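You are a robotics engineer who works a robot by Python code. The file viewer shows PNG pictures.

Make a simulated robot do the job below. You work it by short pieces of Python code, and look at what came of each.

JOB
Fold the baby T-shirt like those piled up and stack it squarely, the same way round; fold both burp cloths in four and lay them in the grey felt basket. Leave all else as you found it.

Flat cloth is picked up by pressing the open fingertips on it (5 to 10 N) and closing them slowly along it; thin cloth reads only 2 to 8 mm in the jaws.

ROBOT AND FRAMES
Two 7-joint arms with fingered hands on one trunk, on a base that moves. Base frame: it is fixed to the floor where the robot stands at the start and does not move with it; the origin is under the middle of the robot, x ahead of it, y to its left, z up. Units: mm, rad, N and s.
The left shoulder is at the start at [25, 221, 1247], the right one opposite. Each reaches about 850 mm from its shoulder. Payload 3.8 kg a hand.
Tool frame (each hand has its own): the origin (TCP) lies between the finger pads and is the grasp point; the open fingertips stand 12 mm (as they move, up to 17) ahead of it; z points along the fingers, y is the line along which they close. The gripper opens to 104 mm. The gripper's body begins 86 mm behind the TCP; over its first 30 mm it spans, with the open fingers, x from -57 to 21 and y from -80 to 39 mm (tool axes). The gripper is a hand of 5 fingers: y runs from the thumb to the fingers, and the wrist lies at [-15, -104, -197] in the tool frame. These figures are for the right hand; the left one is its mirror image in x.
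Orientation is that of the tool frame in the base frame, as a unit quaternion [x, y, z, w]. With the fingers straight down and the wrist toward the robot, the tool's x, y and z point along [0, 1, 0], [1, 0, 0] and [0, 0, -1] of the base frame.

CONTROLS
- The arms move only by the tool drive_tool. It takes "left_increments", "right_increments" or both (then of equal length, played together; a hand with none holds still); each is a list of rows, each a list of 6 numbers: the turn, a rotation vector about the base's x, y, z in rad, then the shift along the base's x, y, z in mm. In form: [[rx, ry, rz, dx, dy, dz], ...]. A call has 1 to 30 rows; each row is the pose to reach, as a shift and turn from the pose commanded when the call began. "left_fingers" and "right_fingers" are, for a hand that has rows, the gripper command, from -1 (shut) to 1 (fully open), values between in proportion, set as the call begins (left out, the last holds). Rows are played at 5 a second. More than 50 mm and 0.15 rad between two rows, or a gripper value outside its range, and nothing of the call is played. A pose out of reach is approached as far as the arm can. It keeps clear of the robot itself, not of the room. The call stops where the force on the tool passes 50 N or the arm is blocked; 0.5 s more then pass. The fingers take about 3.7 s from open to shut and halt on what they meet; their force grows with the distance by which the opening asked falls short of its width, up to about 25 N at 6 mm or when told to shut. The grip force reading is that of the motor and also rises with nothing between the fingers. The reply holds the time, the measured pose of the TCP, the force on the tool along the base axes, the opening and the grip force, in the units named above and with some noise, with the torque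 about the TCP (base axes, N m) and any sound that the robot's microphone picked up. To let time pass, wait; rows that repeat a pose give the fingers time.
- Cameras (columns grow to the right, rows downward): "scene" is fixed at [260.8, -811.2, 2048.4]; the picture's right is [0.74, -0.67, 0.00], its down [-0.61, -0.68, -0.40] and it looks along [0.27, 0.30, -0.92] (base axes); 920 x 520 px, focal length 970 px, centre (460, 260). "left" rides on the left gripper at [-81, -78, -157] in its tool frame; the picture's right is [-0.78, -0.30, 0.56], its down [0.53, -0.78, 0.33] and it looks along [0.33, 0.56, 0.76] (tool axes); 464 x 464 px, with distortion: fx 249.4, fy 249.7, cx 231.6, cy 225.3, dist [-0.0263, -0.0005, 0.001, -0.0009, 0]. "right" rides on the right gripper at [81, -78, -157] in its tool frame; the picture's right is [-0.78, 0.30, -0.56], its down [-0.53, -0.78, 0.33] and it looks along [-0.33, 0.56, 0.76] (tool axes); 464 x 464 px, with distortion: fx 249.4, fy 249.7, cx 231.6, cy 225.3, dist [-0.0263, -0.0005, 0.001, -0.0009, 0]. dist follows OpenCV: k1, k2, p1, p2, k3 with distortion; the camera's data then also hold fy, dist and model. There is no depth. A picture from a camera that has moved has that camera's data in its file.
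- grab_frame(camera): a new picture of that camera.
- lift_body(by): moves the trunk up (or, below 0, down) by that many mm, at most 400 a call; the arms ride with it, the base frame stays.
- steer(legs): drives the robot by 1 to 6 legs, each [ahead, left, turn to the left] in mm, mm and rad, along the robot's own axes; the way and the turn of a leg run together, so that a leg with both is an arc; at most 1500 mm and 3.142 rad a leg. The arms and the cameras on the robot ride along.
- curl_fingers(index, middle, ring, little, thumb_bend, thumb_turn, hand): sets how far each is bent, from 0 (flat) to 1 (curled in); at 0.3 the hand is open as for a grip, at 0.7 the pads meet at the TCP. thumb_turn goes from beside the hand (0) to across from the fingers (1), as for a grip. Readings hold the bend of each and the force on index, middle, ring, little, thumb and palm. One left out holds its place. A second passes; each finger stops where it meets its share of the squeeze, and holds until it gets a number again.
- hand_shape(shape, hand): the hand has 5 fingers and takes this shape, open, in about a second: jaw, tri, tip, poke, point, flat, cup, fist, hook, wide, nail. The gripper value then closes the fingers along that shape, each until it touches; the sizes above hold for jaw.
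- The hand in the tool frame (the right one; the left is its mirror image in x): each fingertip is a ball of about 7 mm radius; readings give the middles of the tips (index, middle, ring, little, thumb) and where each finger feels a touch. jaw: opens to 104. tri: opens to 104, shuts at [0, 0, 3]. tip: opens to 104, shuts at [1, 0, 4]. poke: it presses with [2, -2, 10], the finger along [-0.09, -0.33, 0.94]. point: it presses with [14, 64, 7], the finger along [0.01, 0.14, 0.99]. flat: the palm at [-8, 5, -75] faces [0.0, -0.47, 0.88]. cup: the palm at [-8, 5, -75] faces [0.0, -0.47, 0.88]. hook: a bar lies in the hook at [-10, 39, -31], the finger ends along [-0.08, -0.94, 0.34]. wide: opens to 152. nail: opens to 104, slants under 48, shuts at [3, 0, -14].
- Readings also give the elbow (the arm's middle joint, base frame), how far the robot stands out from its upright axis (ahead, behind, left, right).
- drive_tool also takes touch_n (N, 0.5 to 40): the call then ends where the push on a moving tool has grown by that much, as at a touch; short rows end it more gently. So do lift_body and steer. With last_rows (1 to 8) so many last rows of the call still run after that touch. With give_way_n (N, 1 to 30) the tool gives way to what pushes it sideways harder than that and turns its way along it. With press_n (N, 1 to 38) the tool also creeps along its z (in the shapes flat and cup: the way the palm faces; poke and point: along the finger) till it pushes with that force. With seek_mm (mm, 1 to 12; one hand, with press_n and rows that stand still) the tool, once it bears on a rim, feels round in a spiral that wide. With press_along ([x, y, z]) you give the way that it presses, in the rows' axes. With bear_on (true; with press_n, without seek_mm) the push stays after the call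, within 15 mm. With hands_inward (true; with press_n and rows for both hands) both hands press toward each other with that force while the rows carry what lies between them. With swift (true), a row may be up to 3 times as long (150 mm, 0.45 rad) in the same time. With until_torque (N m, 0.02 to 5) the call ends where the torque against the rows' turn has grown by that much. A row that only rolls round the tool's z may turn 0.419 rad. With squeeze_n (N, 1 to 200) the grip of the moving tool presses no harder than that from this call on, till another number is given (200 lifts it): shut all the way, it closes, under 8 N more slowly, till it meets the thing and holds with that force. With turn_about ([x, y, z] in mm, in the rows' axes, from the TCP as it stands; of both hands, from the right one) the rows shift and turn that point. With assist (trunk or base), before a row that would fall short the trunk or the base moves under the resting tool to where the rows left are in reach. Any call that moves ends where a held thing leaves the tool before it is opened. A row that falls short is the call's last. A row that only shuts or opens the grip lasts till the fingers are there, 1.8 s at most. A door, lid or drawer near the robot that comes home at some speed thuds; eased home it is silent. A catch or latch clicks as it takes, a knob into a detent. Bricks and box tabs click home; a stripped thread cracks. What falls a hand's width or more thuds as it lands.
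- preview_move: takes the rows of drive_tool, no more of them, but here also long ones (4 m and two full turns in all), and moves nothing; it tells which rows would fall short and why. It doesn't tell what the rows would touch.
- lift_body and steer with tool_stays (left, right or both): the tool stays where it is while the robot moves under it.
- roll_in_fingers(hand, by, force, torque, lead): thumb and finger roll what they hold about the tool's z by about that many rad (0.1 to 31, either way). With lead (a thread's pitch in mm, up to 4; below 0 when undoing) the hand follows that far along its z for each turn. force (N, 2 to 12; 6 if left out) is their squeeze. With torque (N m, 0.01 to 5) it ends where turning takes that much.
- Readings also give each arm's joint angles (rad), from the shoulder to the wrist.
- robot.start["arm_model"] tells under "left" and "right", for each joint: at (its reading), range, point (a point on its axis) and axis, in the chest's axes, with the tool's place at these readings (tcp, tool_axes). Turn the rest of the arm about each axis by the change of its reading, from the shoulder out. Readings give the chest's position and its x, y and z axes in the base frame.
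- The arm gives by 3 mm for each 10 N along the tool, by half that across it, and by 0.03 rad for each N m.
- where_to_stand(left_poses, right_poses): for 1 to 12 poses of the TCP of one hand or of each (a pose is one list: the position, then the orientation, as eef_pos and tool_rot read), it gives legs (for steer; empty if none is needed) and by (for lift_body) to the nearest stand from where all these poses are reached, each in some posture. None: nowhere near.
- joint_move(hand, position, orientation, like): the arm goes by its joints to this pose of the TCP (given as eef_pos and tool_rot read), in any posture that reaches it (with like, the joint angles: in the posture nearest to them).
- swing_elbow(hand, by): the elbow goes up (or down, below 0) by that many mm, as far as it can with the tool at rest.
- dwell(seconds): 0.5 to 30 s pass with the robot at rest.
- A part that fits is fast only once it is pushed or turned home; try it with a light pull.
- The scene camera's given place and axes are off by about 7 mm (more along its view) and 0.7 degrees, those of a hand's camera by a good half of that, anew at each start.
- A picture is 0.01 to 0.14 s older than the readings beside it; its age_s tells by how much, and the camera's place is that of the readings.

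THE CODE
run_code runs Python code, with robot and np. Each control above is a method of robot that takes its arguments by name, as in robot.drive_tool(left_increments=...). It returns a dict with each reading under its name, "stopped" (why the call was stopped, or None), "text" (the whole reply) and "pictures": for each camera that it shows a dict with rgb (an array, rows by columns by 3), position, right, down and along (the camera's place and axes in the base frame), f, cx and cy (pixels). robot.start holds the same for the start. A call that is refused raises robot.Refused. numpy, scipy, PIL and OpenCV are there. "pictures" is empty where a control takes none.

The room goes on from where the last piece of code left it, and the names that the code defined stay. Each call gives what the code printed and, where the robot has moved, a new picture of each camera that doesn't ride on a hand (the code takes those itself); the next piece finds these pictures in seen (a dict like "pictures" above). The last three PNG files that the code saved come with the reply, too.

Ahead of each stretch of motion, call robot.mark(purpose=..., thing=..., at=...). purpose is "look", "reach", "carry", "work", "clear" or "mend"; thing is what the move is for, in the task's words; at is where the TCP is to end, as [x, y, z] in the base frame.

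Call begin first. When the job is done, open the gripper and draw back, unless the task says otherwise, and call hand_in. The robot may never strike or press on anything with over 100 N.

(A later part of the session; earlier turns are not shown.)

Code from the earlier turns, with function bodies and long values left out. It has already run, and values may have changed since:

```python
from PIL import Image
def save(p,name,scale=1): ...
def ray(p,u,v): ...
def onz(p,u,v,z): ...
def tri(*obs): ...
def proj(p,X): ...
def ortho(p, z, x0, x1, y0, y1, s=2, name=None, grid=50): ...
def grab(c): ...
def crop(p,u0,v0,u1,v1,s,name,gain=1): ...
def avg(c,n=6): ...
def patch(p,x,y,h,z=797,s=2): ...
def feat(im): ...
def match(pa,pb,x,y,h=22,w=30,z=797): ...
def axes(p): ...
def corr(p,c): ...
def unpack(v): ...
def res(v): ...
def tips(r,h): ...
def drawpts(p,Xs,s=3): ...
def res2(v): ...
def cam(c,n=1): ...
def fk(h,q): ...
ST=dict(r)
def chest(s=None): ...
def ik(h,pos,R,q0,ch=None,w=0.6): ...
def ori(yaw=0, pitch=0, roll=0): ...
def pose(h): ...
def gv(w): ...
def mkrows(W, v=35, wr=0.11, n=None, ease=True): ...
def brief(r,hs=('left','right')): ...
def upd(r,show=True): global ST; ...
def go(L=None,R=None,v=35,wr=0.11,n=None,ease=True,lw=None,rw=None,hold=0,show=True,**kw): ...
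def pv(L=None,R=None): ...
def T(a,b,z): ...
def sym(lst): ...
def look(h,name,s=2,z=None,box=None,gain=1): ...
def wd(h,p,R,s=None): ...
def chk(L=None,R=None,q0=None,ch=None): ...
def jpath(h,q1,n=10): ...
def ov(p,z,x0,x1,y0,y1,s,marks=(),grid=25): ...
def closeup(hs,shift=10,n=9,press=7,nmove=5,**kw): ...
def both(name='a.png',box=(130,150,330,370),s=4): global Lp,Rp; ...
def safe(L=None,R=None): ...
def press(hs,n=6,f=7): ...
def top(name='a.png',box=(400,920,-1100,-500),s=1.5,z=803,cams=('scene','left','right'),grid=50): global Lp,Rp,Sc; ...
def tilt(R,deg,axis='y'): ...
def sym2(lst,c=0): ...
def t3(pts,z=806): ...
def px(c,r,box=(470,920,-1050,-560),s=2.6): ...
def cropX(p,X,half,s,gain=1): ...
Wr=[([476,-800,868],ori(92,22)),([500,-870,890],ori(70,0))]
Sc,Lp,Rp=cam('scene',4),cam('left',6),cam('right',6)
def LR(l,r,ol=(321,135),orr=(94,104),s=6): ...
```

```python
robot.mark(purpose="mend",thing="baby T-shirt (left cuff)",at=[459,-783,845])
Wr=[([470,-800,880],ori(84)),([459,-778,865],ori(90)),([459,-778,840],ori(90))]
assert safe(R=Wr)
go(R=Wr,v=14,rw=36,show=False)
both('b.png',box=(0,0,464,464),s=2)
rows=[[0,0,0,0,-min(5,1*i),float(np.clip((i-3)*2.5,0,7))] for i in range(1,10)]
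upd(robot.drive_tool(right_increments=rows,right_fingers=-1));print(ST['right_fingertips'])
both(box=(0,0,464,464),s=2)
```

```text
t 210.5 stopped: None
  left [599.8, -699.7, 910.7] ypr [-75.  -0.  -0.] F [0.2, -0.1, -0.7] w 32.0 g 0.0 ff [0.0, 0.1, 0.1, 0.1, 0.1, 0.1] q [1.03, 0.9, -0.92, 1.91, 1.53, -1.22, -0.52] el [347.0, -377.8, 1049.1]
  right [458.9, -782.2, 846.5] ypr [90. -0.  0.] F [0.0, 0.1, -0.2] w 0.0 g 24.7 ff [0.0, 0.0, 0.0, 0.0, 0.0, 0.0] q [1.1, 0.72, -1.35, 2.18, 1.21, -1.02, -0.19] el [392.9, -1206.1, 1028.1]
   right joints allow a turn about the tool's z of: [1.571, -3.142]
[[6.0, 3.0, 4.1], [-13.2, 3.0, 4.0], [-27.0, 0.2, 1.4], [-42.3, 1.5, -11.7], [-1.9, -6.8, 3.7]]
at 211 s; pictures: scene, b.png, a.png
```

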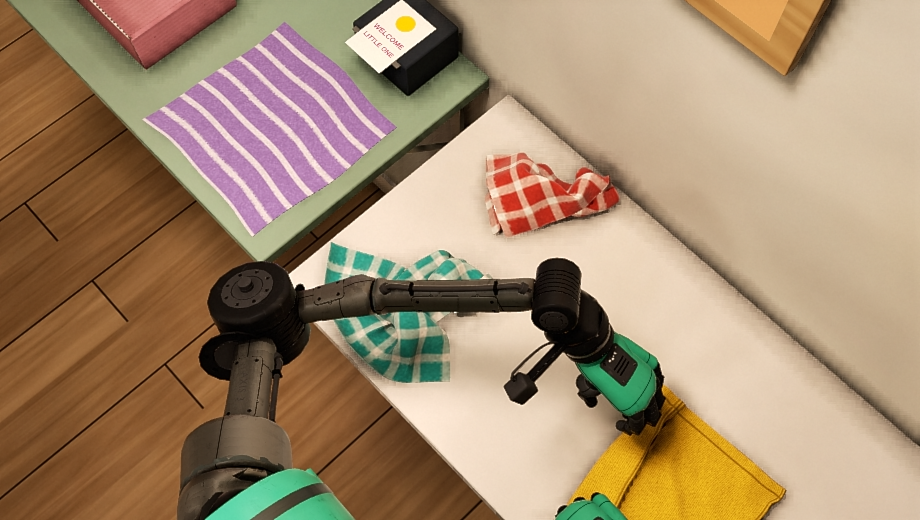

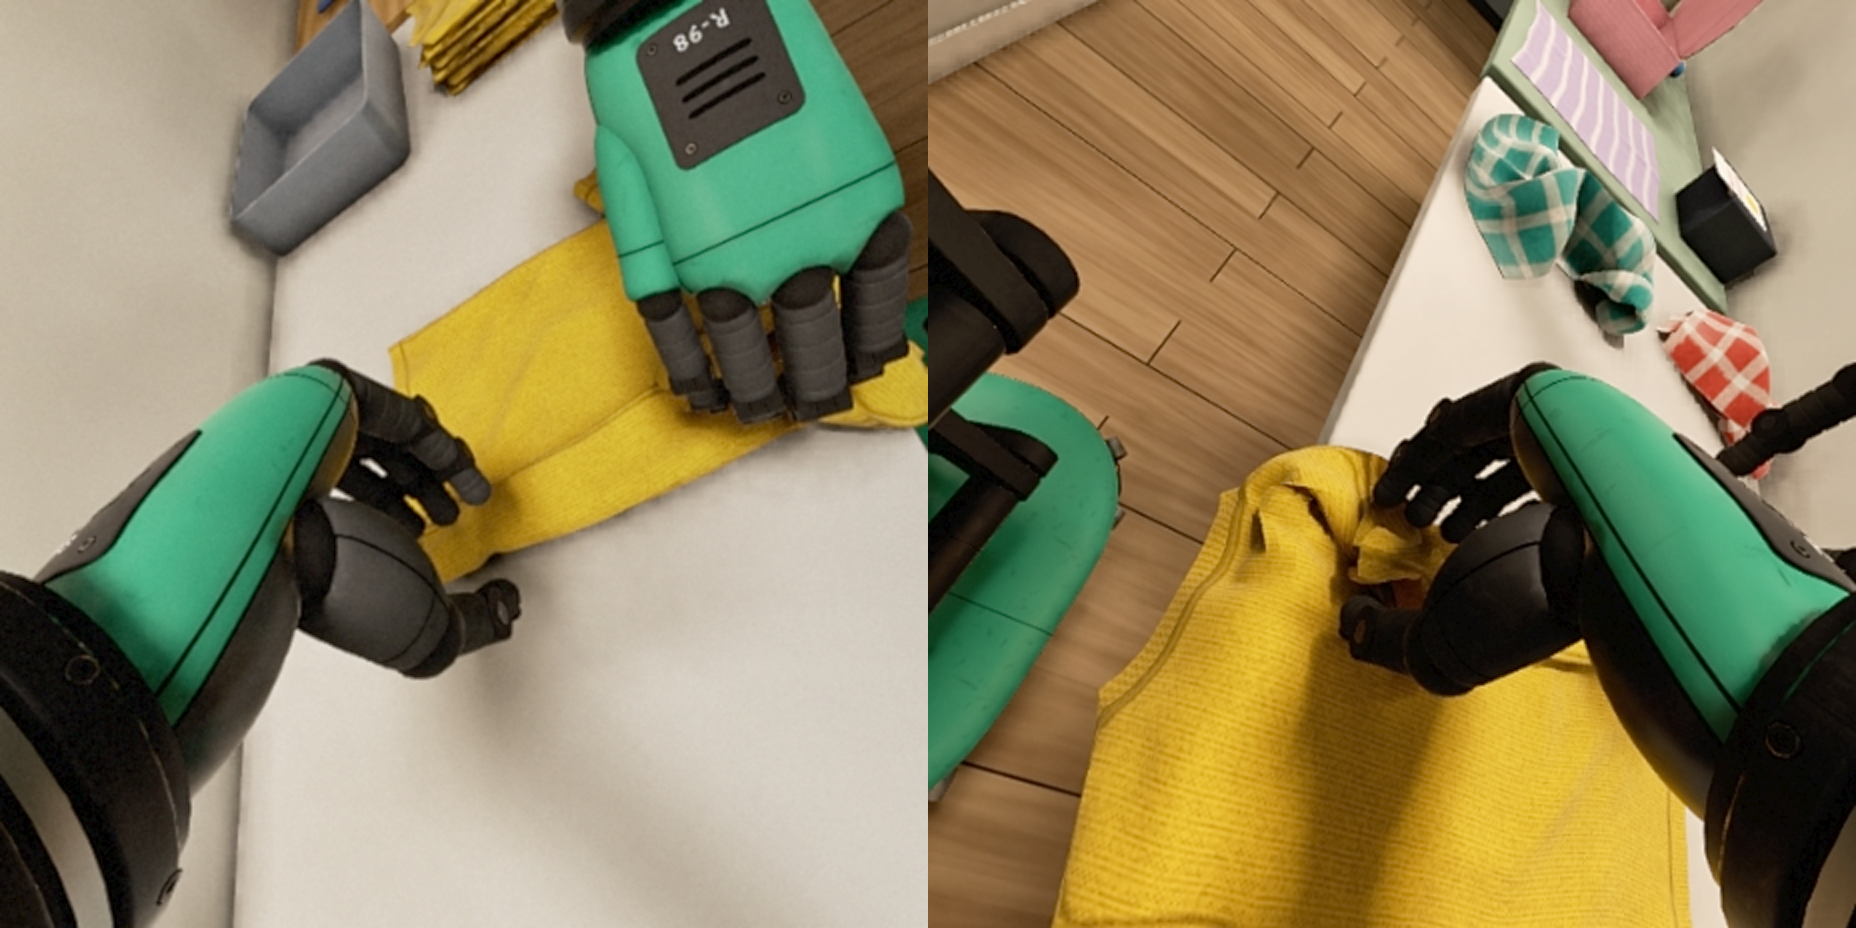

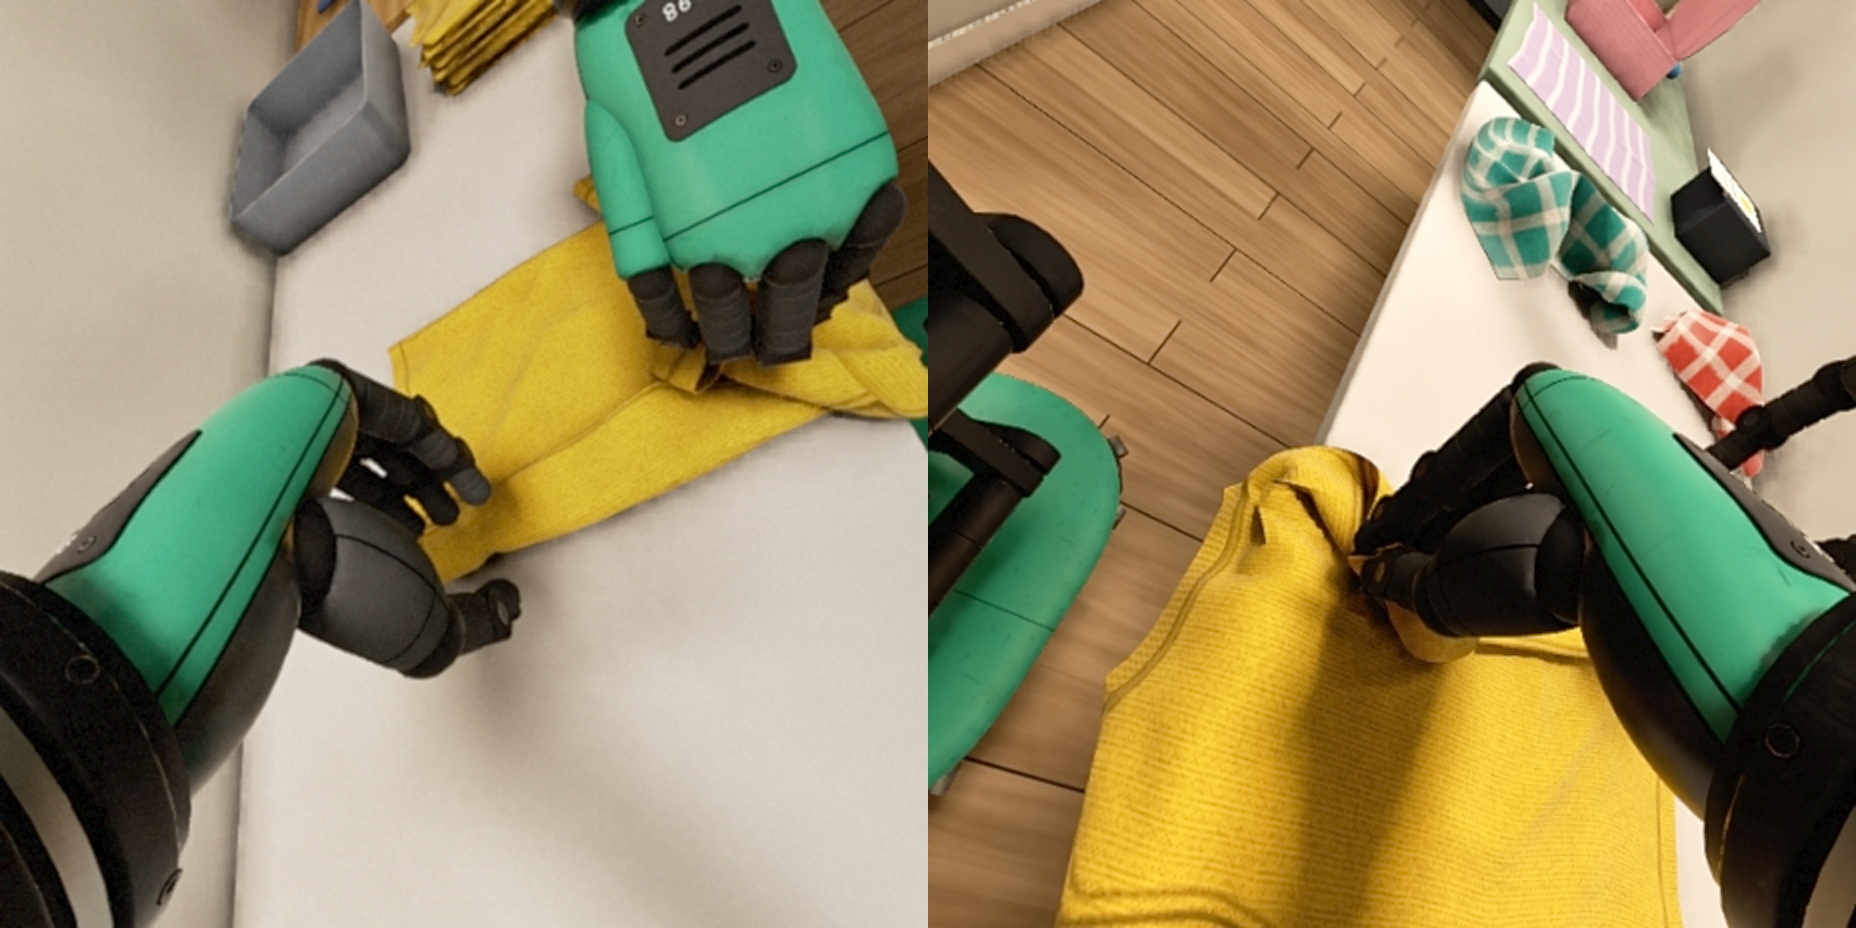

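```python
W=dict(L=[([615,-650,905],ori(-78)),([630,-590,900],ori(-80))],R=[([463,-758,890],ori(90,0,-5)),([470,-712,922],ori(90,0,-12))])
print(ori(90,0,-12).apply([0,0,1]))
assert safe(**W)
go(**W,v=12)
both(box=(0,0,464,464),s=2)
top('b.png',box=(370,750,-1030,-650),s=1.65,z=808,grid=25)
```

```text
[ 0.2079 -0.     -0.9781]
t 213.2 stopped: None
  left [629.9, -590.4, 899.6] ypr [-80.   0.  -0.] F [0.3, 0.0, -0.7] w 32.0 g 0.1 ff [0.0, 0.0, 0.0, 0.0, 0.1, 0.0] q [1.01, 1.02, -0.85, 1.68, 1.76, -1.3, -0.94] el [324.1, -355.9, 1062.9]
  right [470.6, -711.9, 922.4] ypr [ 90.  -0. -12.] F [0.0, -0.3, 0.2] w 0.0 g 24.8 ff [0.0, 0.0, 0.0, 0.0, 0.0, 0.0] q [1.25, 0.46, -1.32, 2.19, 1.02, -1.19, 0.03] el [442.9, -1138.0, 1043.8]
   left joints allow a turn about the tool's z of: [2.269, -3.491] | right joints allow a turn about the tool's z of: [1.396, -3.316]
at 213 s; pictures: scene, a.png, b.png
```

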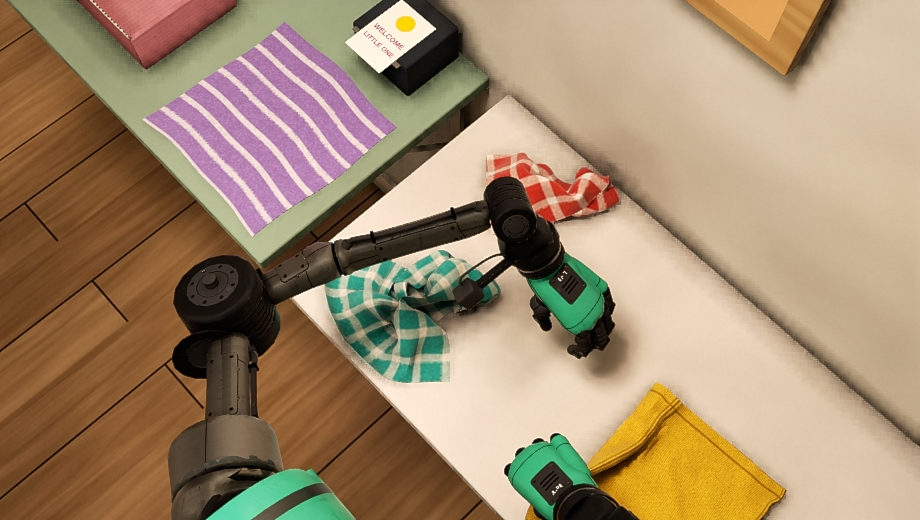

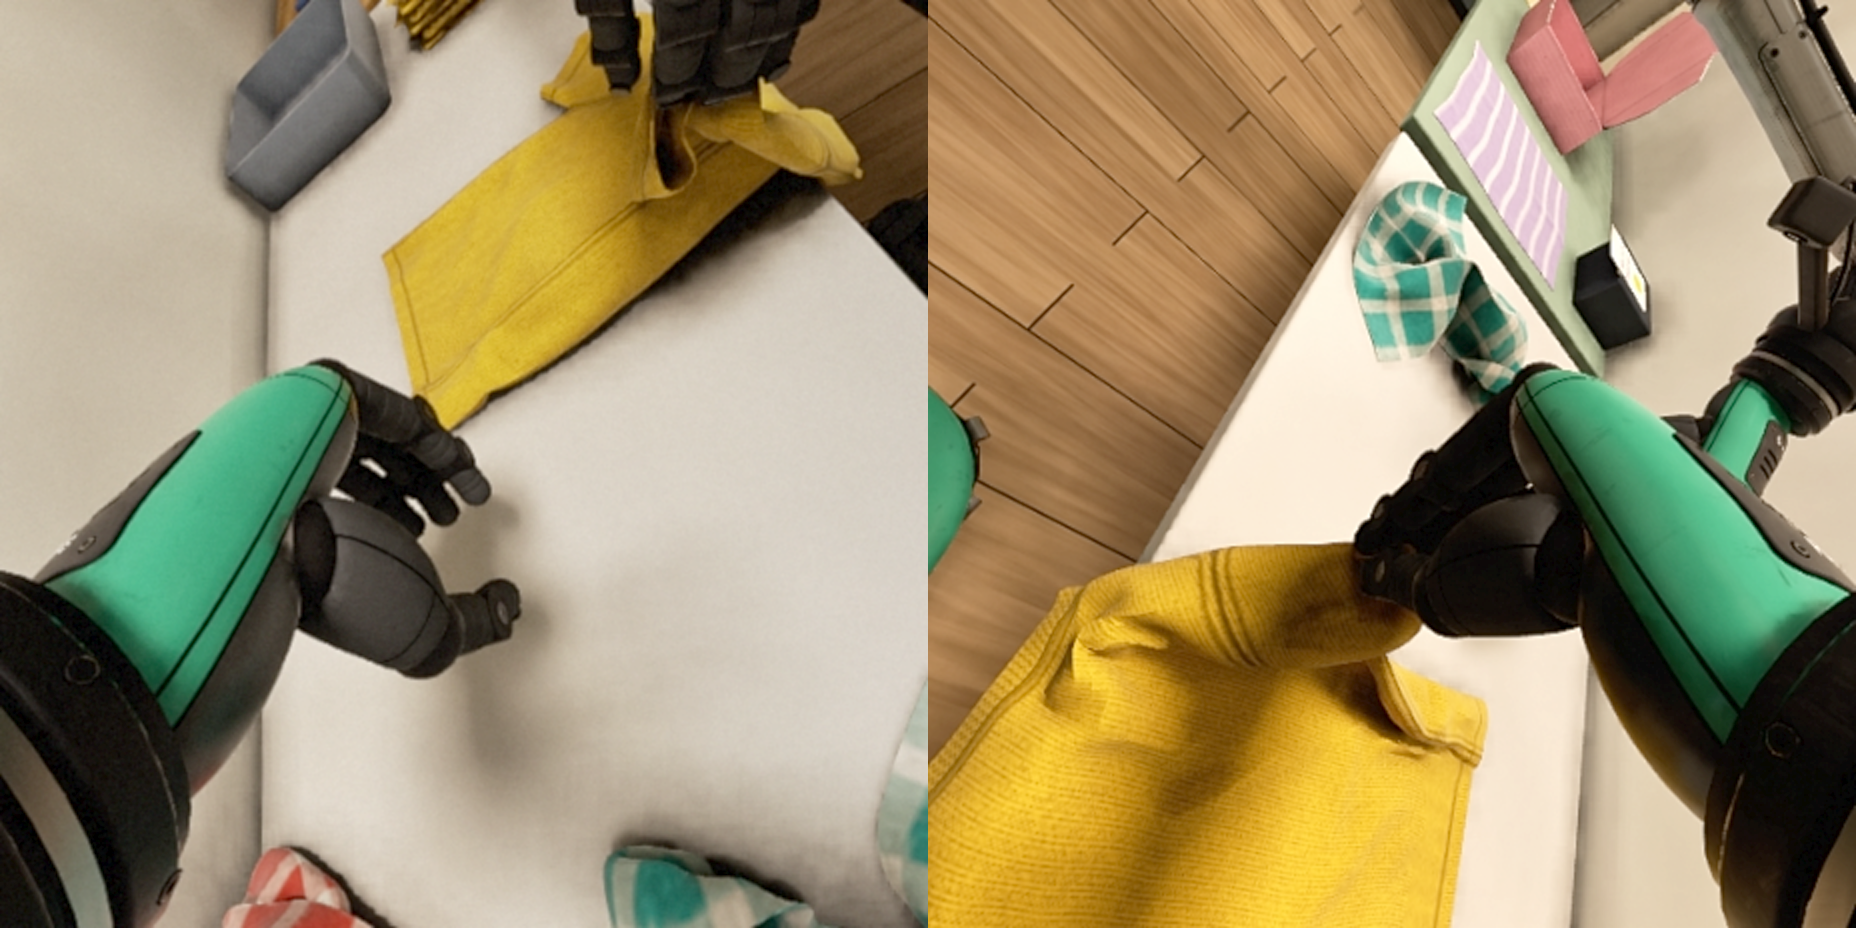

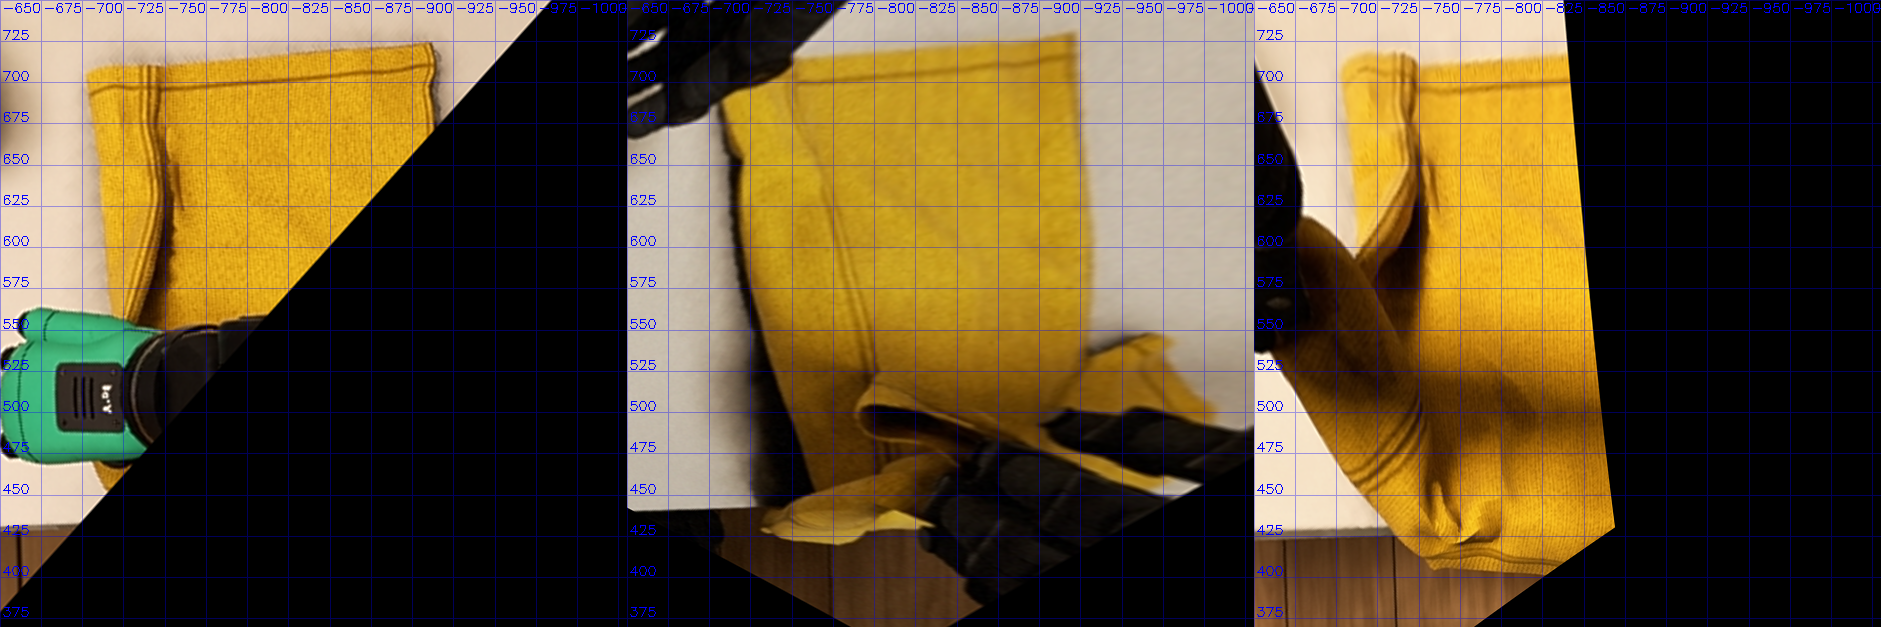

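```python
Sc,Lp,Rp=cam('scene',2),cam('left',6),cam('right',6)
crop(Lp,300,0,464,140,8,'a.png',1.5);crop(Rp,40,240,260,380,6,'b.png')
for X in ([470,-712,918],[430,-720,860],[410,-745,800],[500,-720,870]): print(X,np.round(proj(Lp,X)),np.round(proj(Rp,X)))
```

```text
[470, -712, 918] [384.  22.] [224. 273.]
[430, -720, 860] [438.  50.] [141. 264.]
[410, -745, 800] [443.  75.] [ 79. 284.]
[500, -720, 870] [351.  92.] [207. 301.]
at 213 s; pictures: a.png, b.png
```

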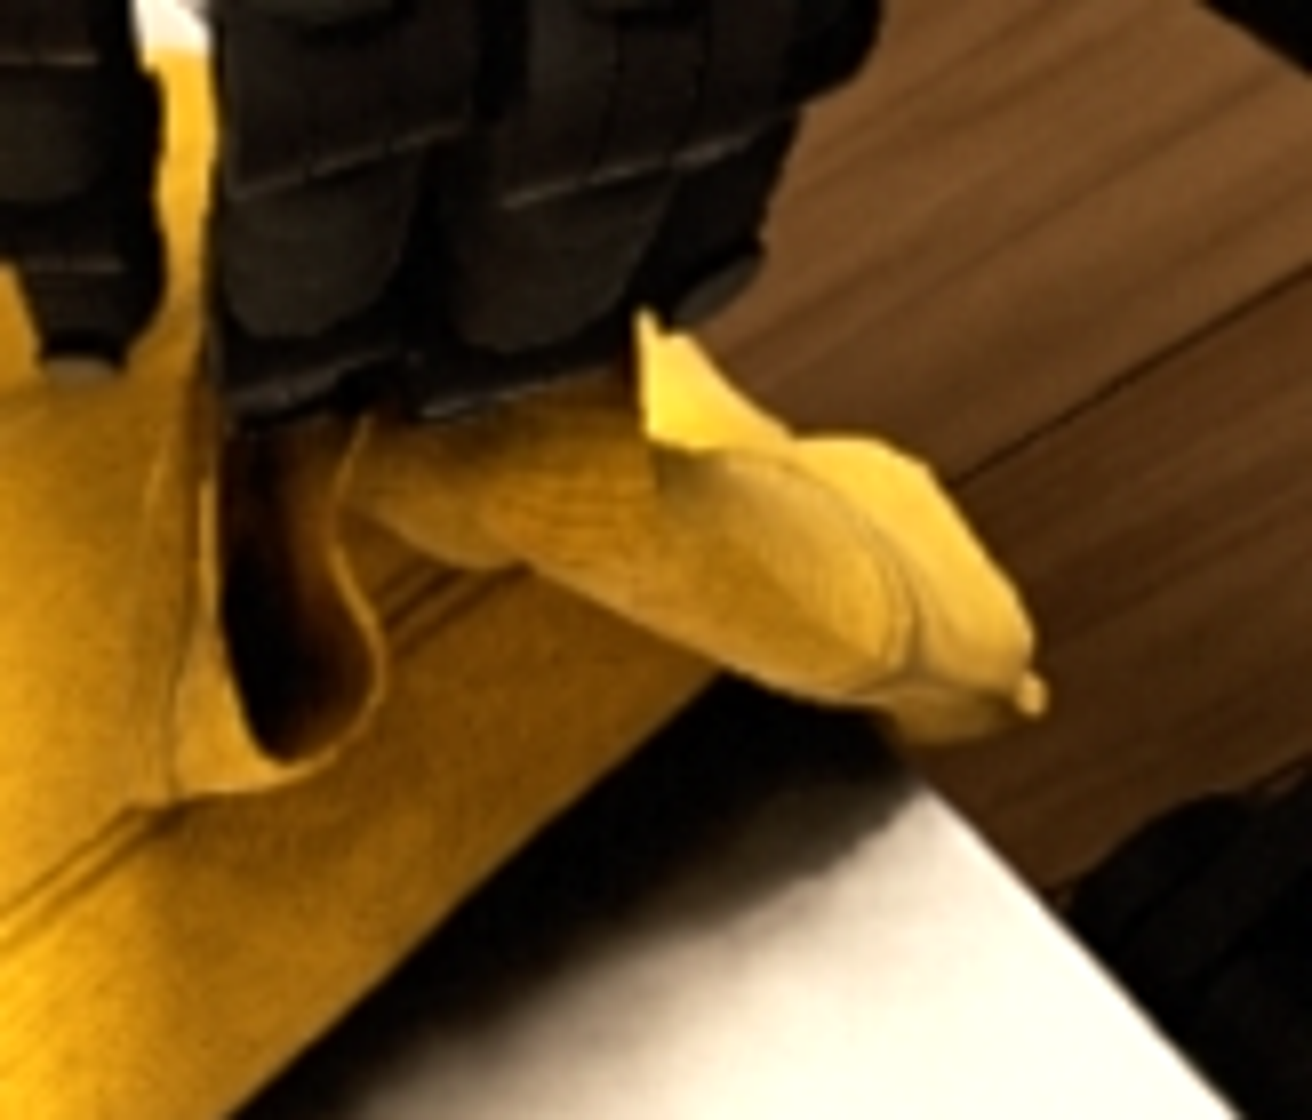

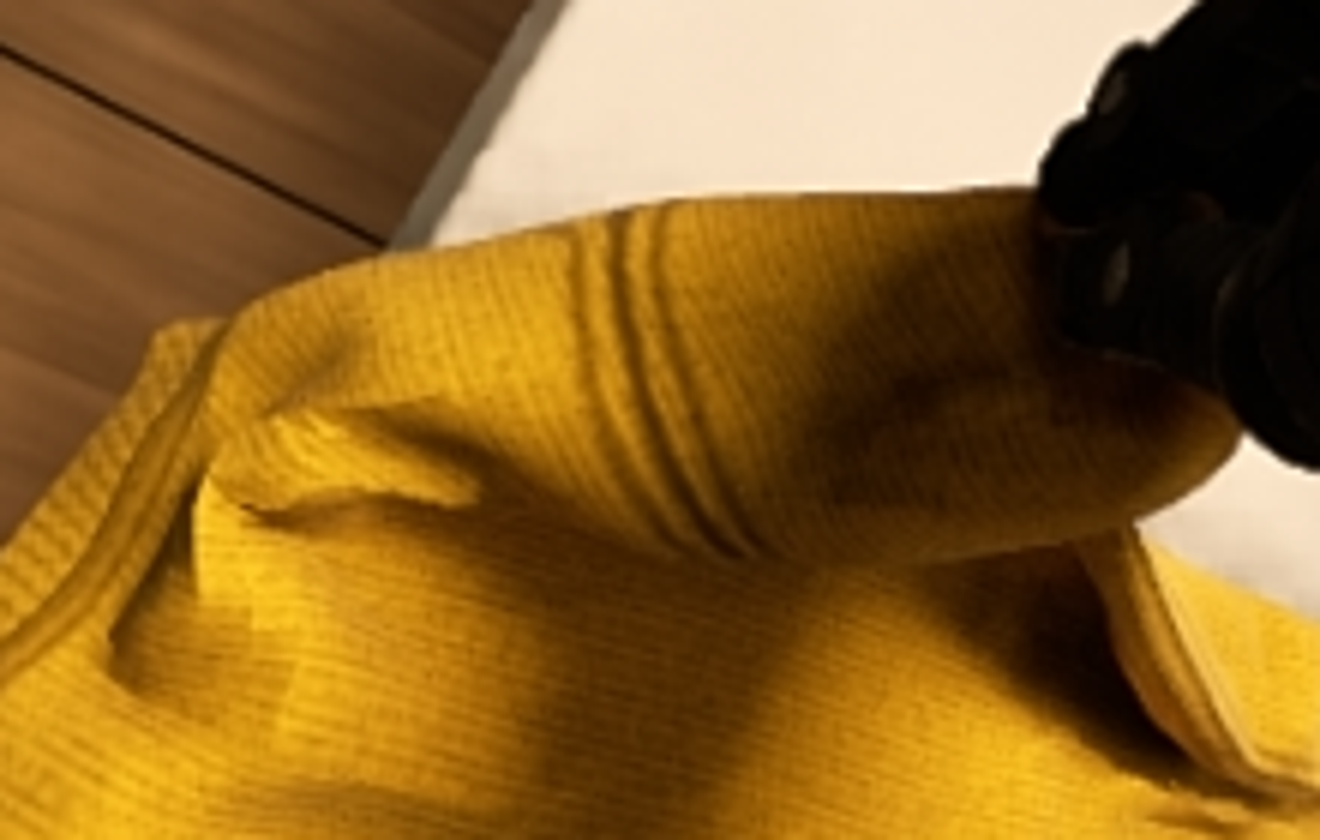

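```python
robot.mark(purpose="mend",thing="baby T-shirt (collar back onto the table)",at=[735,-806,815])
Wl=[([680,-730,880],ori(-70)),([686,-808,850],ori(-75)),([686,-810,822],ori(-75))]
assert safe(L=Wl)
go(L=Wl,v=22,lw=50,show=False)
press(['left'],5,5)
upd(robot.drive_tool(left_increments=[[0,0,0,8*i,0.5*i,0] for i in range(1,7)],right_increments=[[0,0,0,7.5*i,0,-0.5*i] for i in range(1,7)]))
both(box=(0,0,464,464),s=2)
top('b.png',box=(400,800,-1030,-650),s=1.65,z=808,grid=25)
```

```text
t 218.1 stopped: None
  left [686.1, -810.4, 816.4] ypr [-75.   0.   0.] F [0.1, 0.9, 6.6] w 48.9 g 0.1 ff [0.0, 0.0, 0.1, 0.0, 0.0, 0.0] q [1.09, 0.42, -1.09, 1.35, 1.35, -1.08, -0.64] el [418.1, -497.0, 1010.0]
  right [469.8, -712.1, 922.0] ypr [ 90.   0. -12.] F [0.3, -0.6, 0.6] w 0.0 g 24.3 ff [0.1, 0.1, 0.0, 0.0, 0.0, 0.0] q [1.25, 0.46, -1.33, 2.19, 1.02, -1.19, 0.03] el [443.1, -1137.9, 1044.7]
   left joints allow a turn about the tool's z of: [1.047, -1.047]
t 219.7 stopped: None
  left [733.7, -807.9, 816.6] ypr [-75.   0.   0.] F [-1.4, -0.1, 5.8] w 50.2 g 0.1 ff [0.0, 0.1, 0.0, 0.1, 0.1, 0.0] q [1.17, 0.28, -1.05, 1.05, 1.41, -1.11, -0.81] el [438.1, -534.9, 1024.0]
  right [514.3, -712.5, 919.0] ypr [ 90.   0. -12.] F [0.0, -0.6, 0.5] w 0.0 g 25.1 ff [0.0, 0.1, 0.0, 0.1, 0.0, 0.0] q [1.28, 0.46, -1.31, 2.05, 1.1, -1.13, -0.1] el [446.1, -1138.0, 1051.1]
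   left joints allow a turn about the tool's z of: [0.524, -0.873] | right joints allow a turn about the tool's z of: [1.571, -3.142]
at 220 s; pictures: scene, a.png, b.png
```

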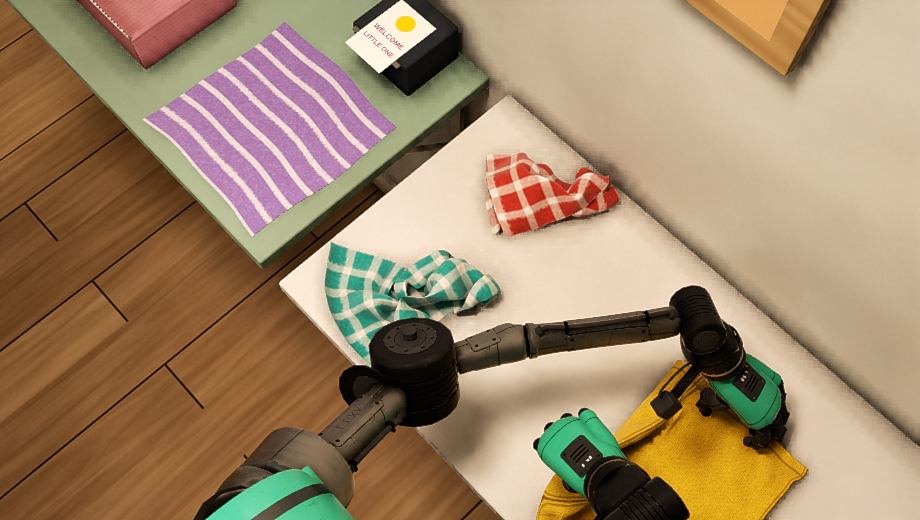

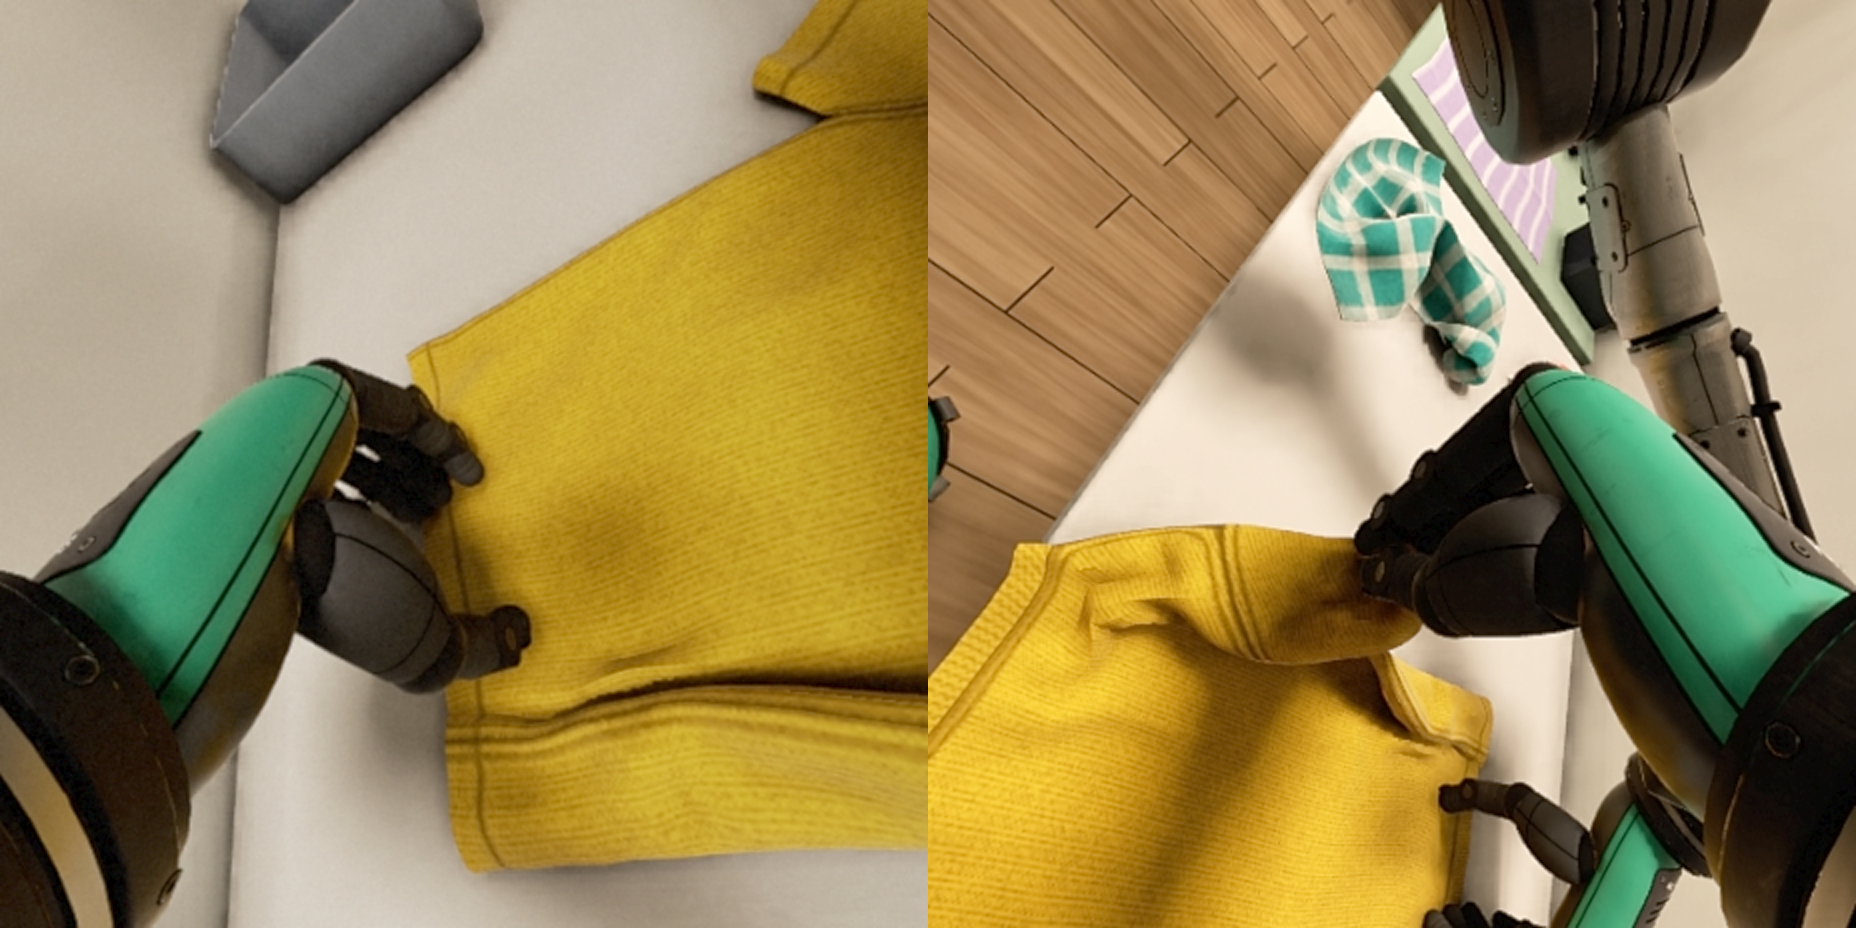

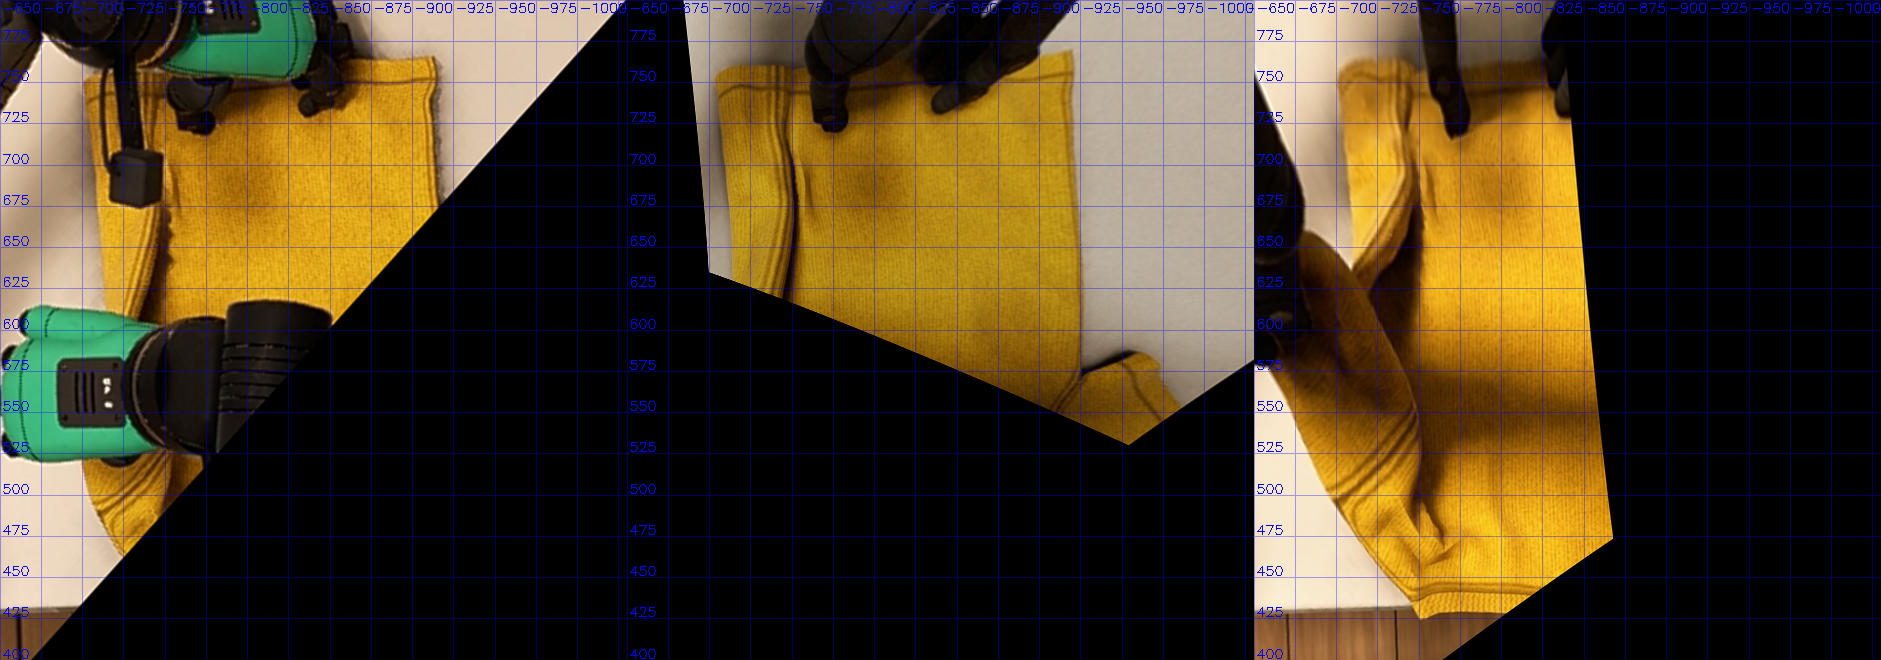

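```python
robot.mark(purpose="work",thing="baby T-shirt (fold left sleeve in)",at=[523,-824,836])
Wr=[([517,-765,906],ori(98,14,-8)),([521,-805,870],ori(108,30,-3)),([523,-822,837],ori(116,43,0))]
assert safe(R=Wr)
go(R=Wr,v=12,wr=0.08)
both(box=(0,0,464,464),s=2)
top('b.png',box=(400,800,-1030,-650),s=1.65,z=808,grid=25)
```

```text
t 223.3 stopped: None
  left [733.8, -807.8, 816.5] ypr [-75.   0.   0.] F [-1.2, -0.6, 5.7] w 49.9 g 0.0 ff [0.0, 0.0, 0.0, 0.1, 0.0, 0.0] q [1.17, 0.28, -1.05, 1.05, 1.41, -1.11, -0.81] el [438.1, -534.9, 1024.0]
  right [522.7, -821.8, 837.8] ypr [116.  43.   0.] F [-0.1, 0.9, -0.9] w 0.0 g 25.3 ff [0.0, 0.1, 0.1, 0.0, 0.0, 0.0] q [0.8, 0.63, -1.0, 1.44, 2.31, -1.34, -1.66] el [362.0, -1186.9, 970.9]
   right joints allow a turn about the tool's z of: [1.222, -1.745]
at 223 s; pictures: scene, a.png, b.png
```

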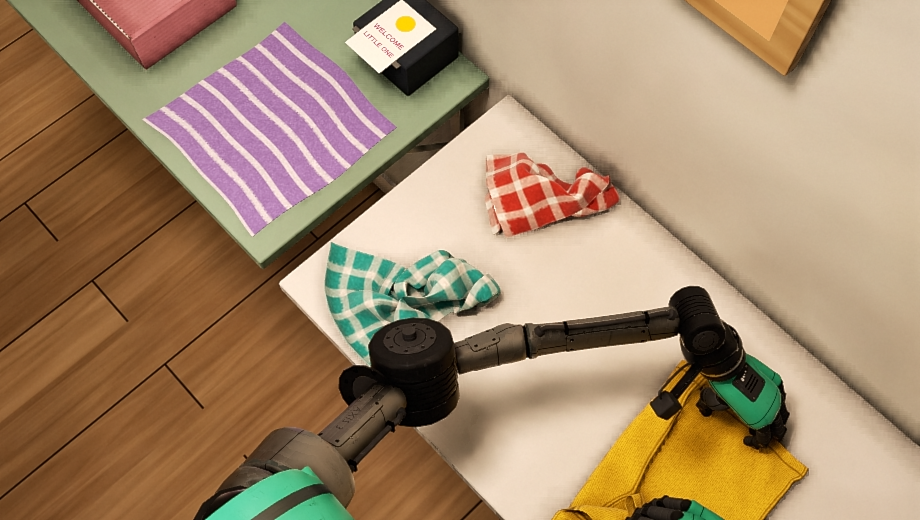

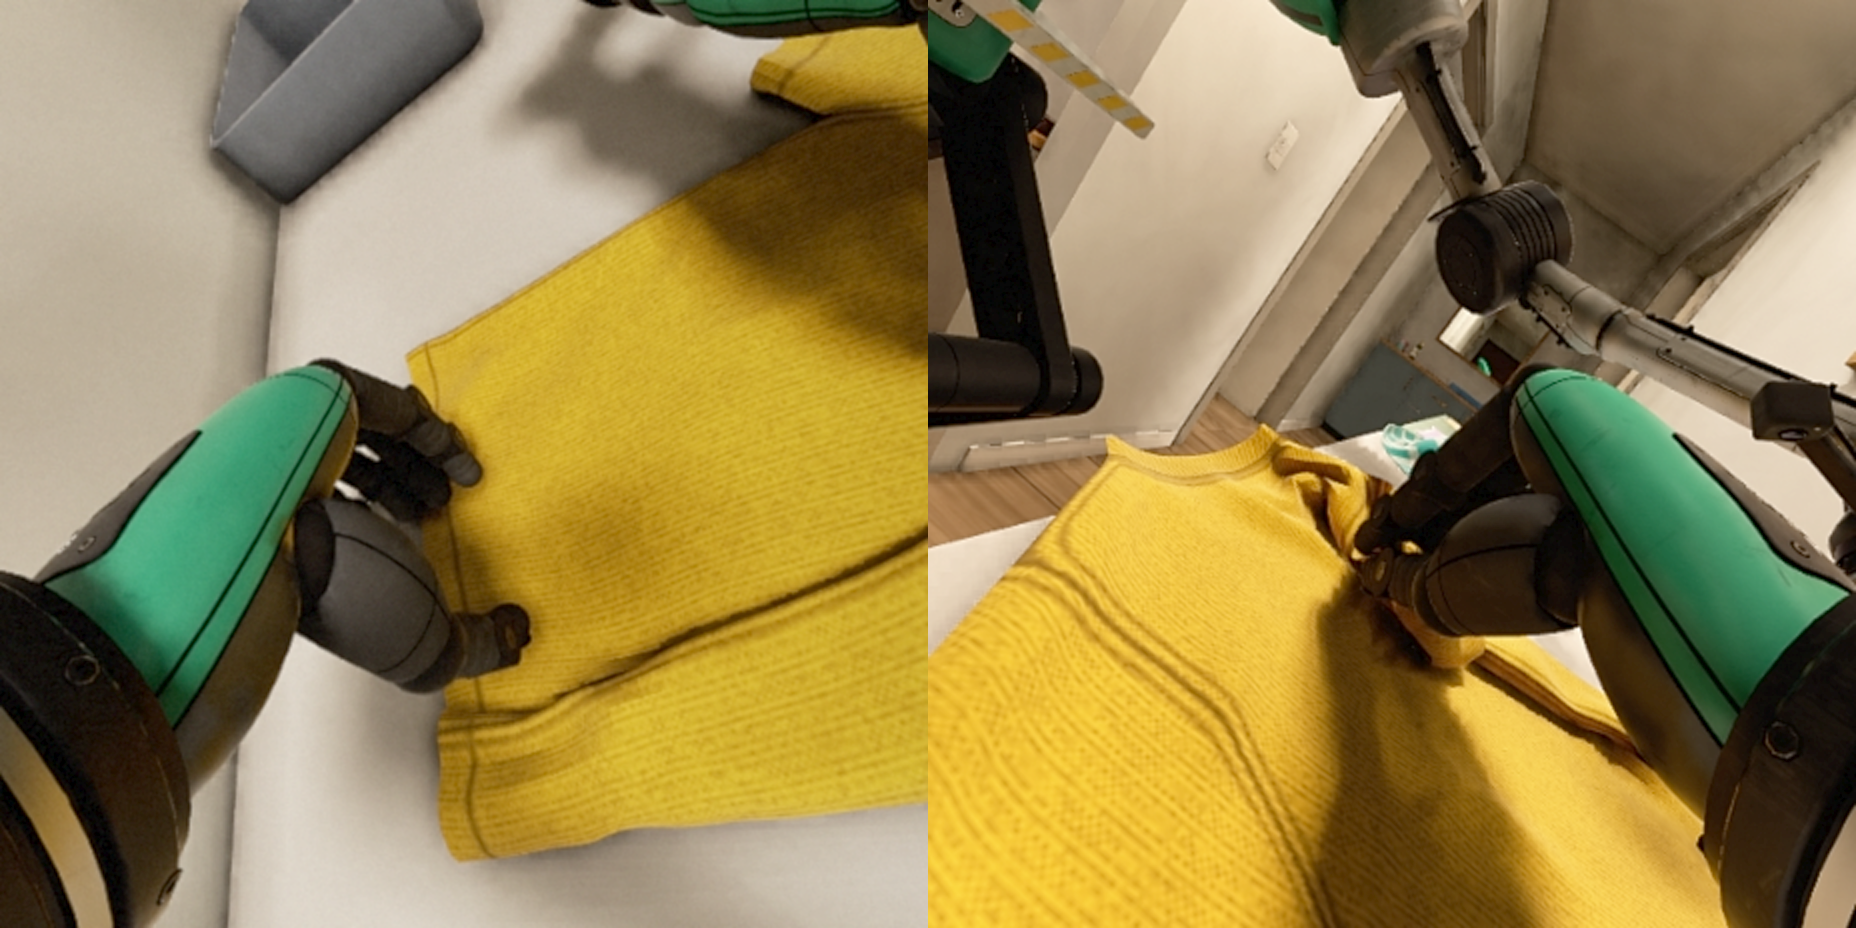

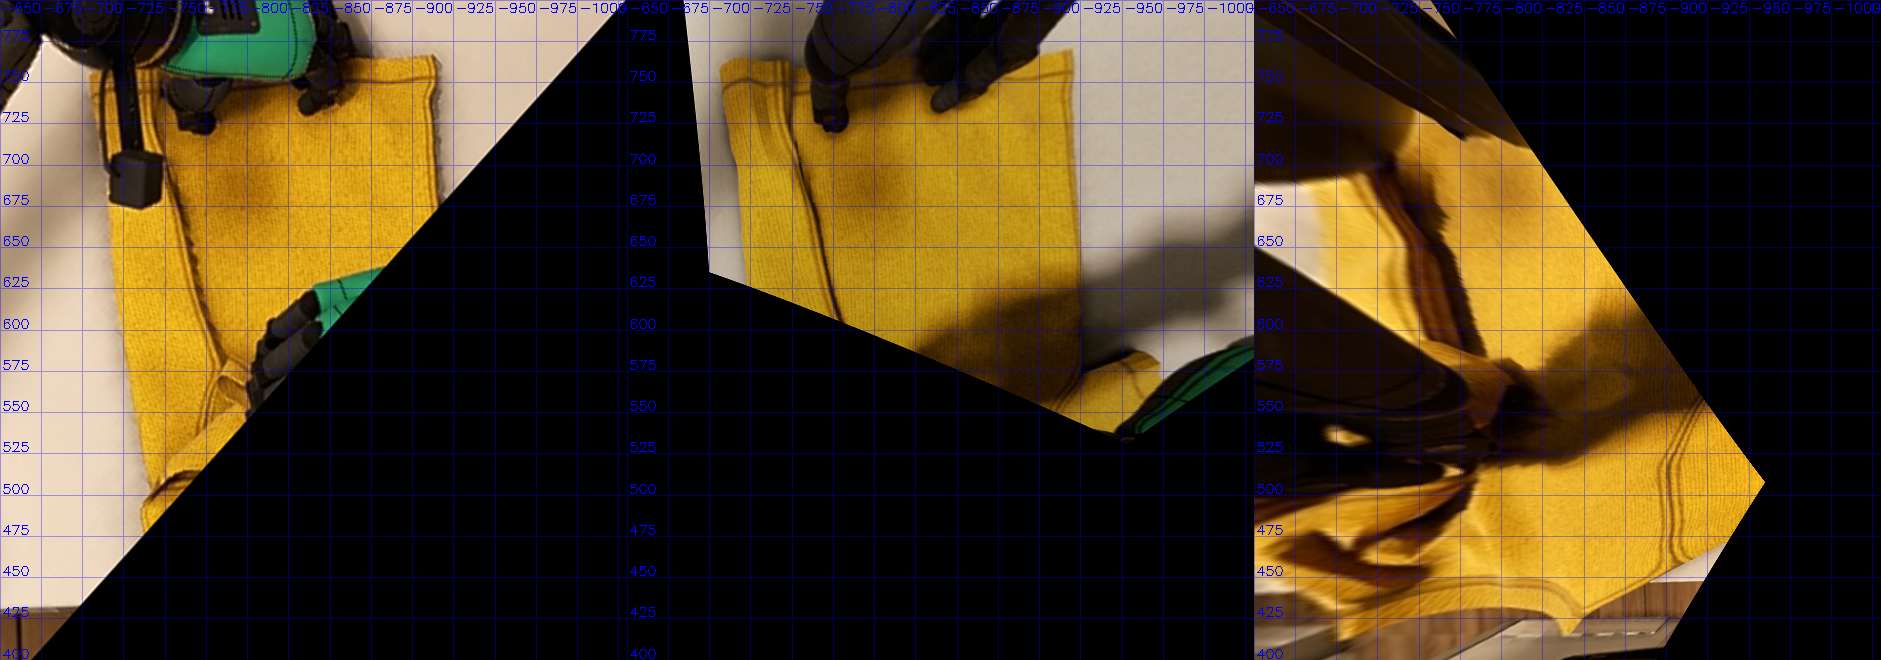

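```python
go(R=[([521,-797,834],ori(112,43))],v=6,show=False)
top('b.png',box=(400,800,-1030,-650),s=1.65,z=808,grid=25,cams=('scene',))
robot.mark(purpose="clear",thing="baby T-shirt",at=[560,-960,900])
go(R=[([521,-803,841],None)],n=6,rw=30,show=False)
W=dict(L=[([730,-800,850],ori(-75)),([640,-760,915],ori(-70))],R=[([524,-835,862],ori(105,35)),([540,-960,900],ori(70,0))])
assert safe(**W)
go(**W,v=18)
top('a.png',box=(400,800,-1030,-650),s=1.65,z=808,grid=25)
both('c.png',box=(0,0,464,464),s=2)
```

```text
t 229.5 stopped: None
  left [639.9, -759.0, 910.9] ypr [-70.  -0.  -0.] F [0.1, -0.1, -0.7] w 49.7 g 0.0 ff [0.0, 0.0, 0.1, 0.0, 0.1, 0.0] q [1.12, 0.68, -0.99, 1.75, 1.39, -1.22, -0.36] el [393.2, -427.9, 1039.9]
  right [541.1, -959.8, 899.7] ypr [70. -0. -0.] F [0.0, -0.5, 0.0] w 32.2 g 0.0 ff [0.1, 0.0, 0.1, 0.1, 0.0, 0.0] q [1.02, 1.24, -1.03, 2.2, 1.55, -0.99, -0.37] el [295.9, -1304.9, 1095.0]
   left joints allow a turn about the tool's z of: [2.618, -3.142] | right joints allow a turn about the tool's z of: [2.793, -2.967]
at 229 s; pictures: scene, b.png, a.png, c.png
```

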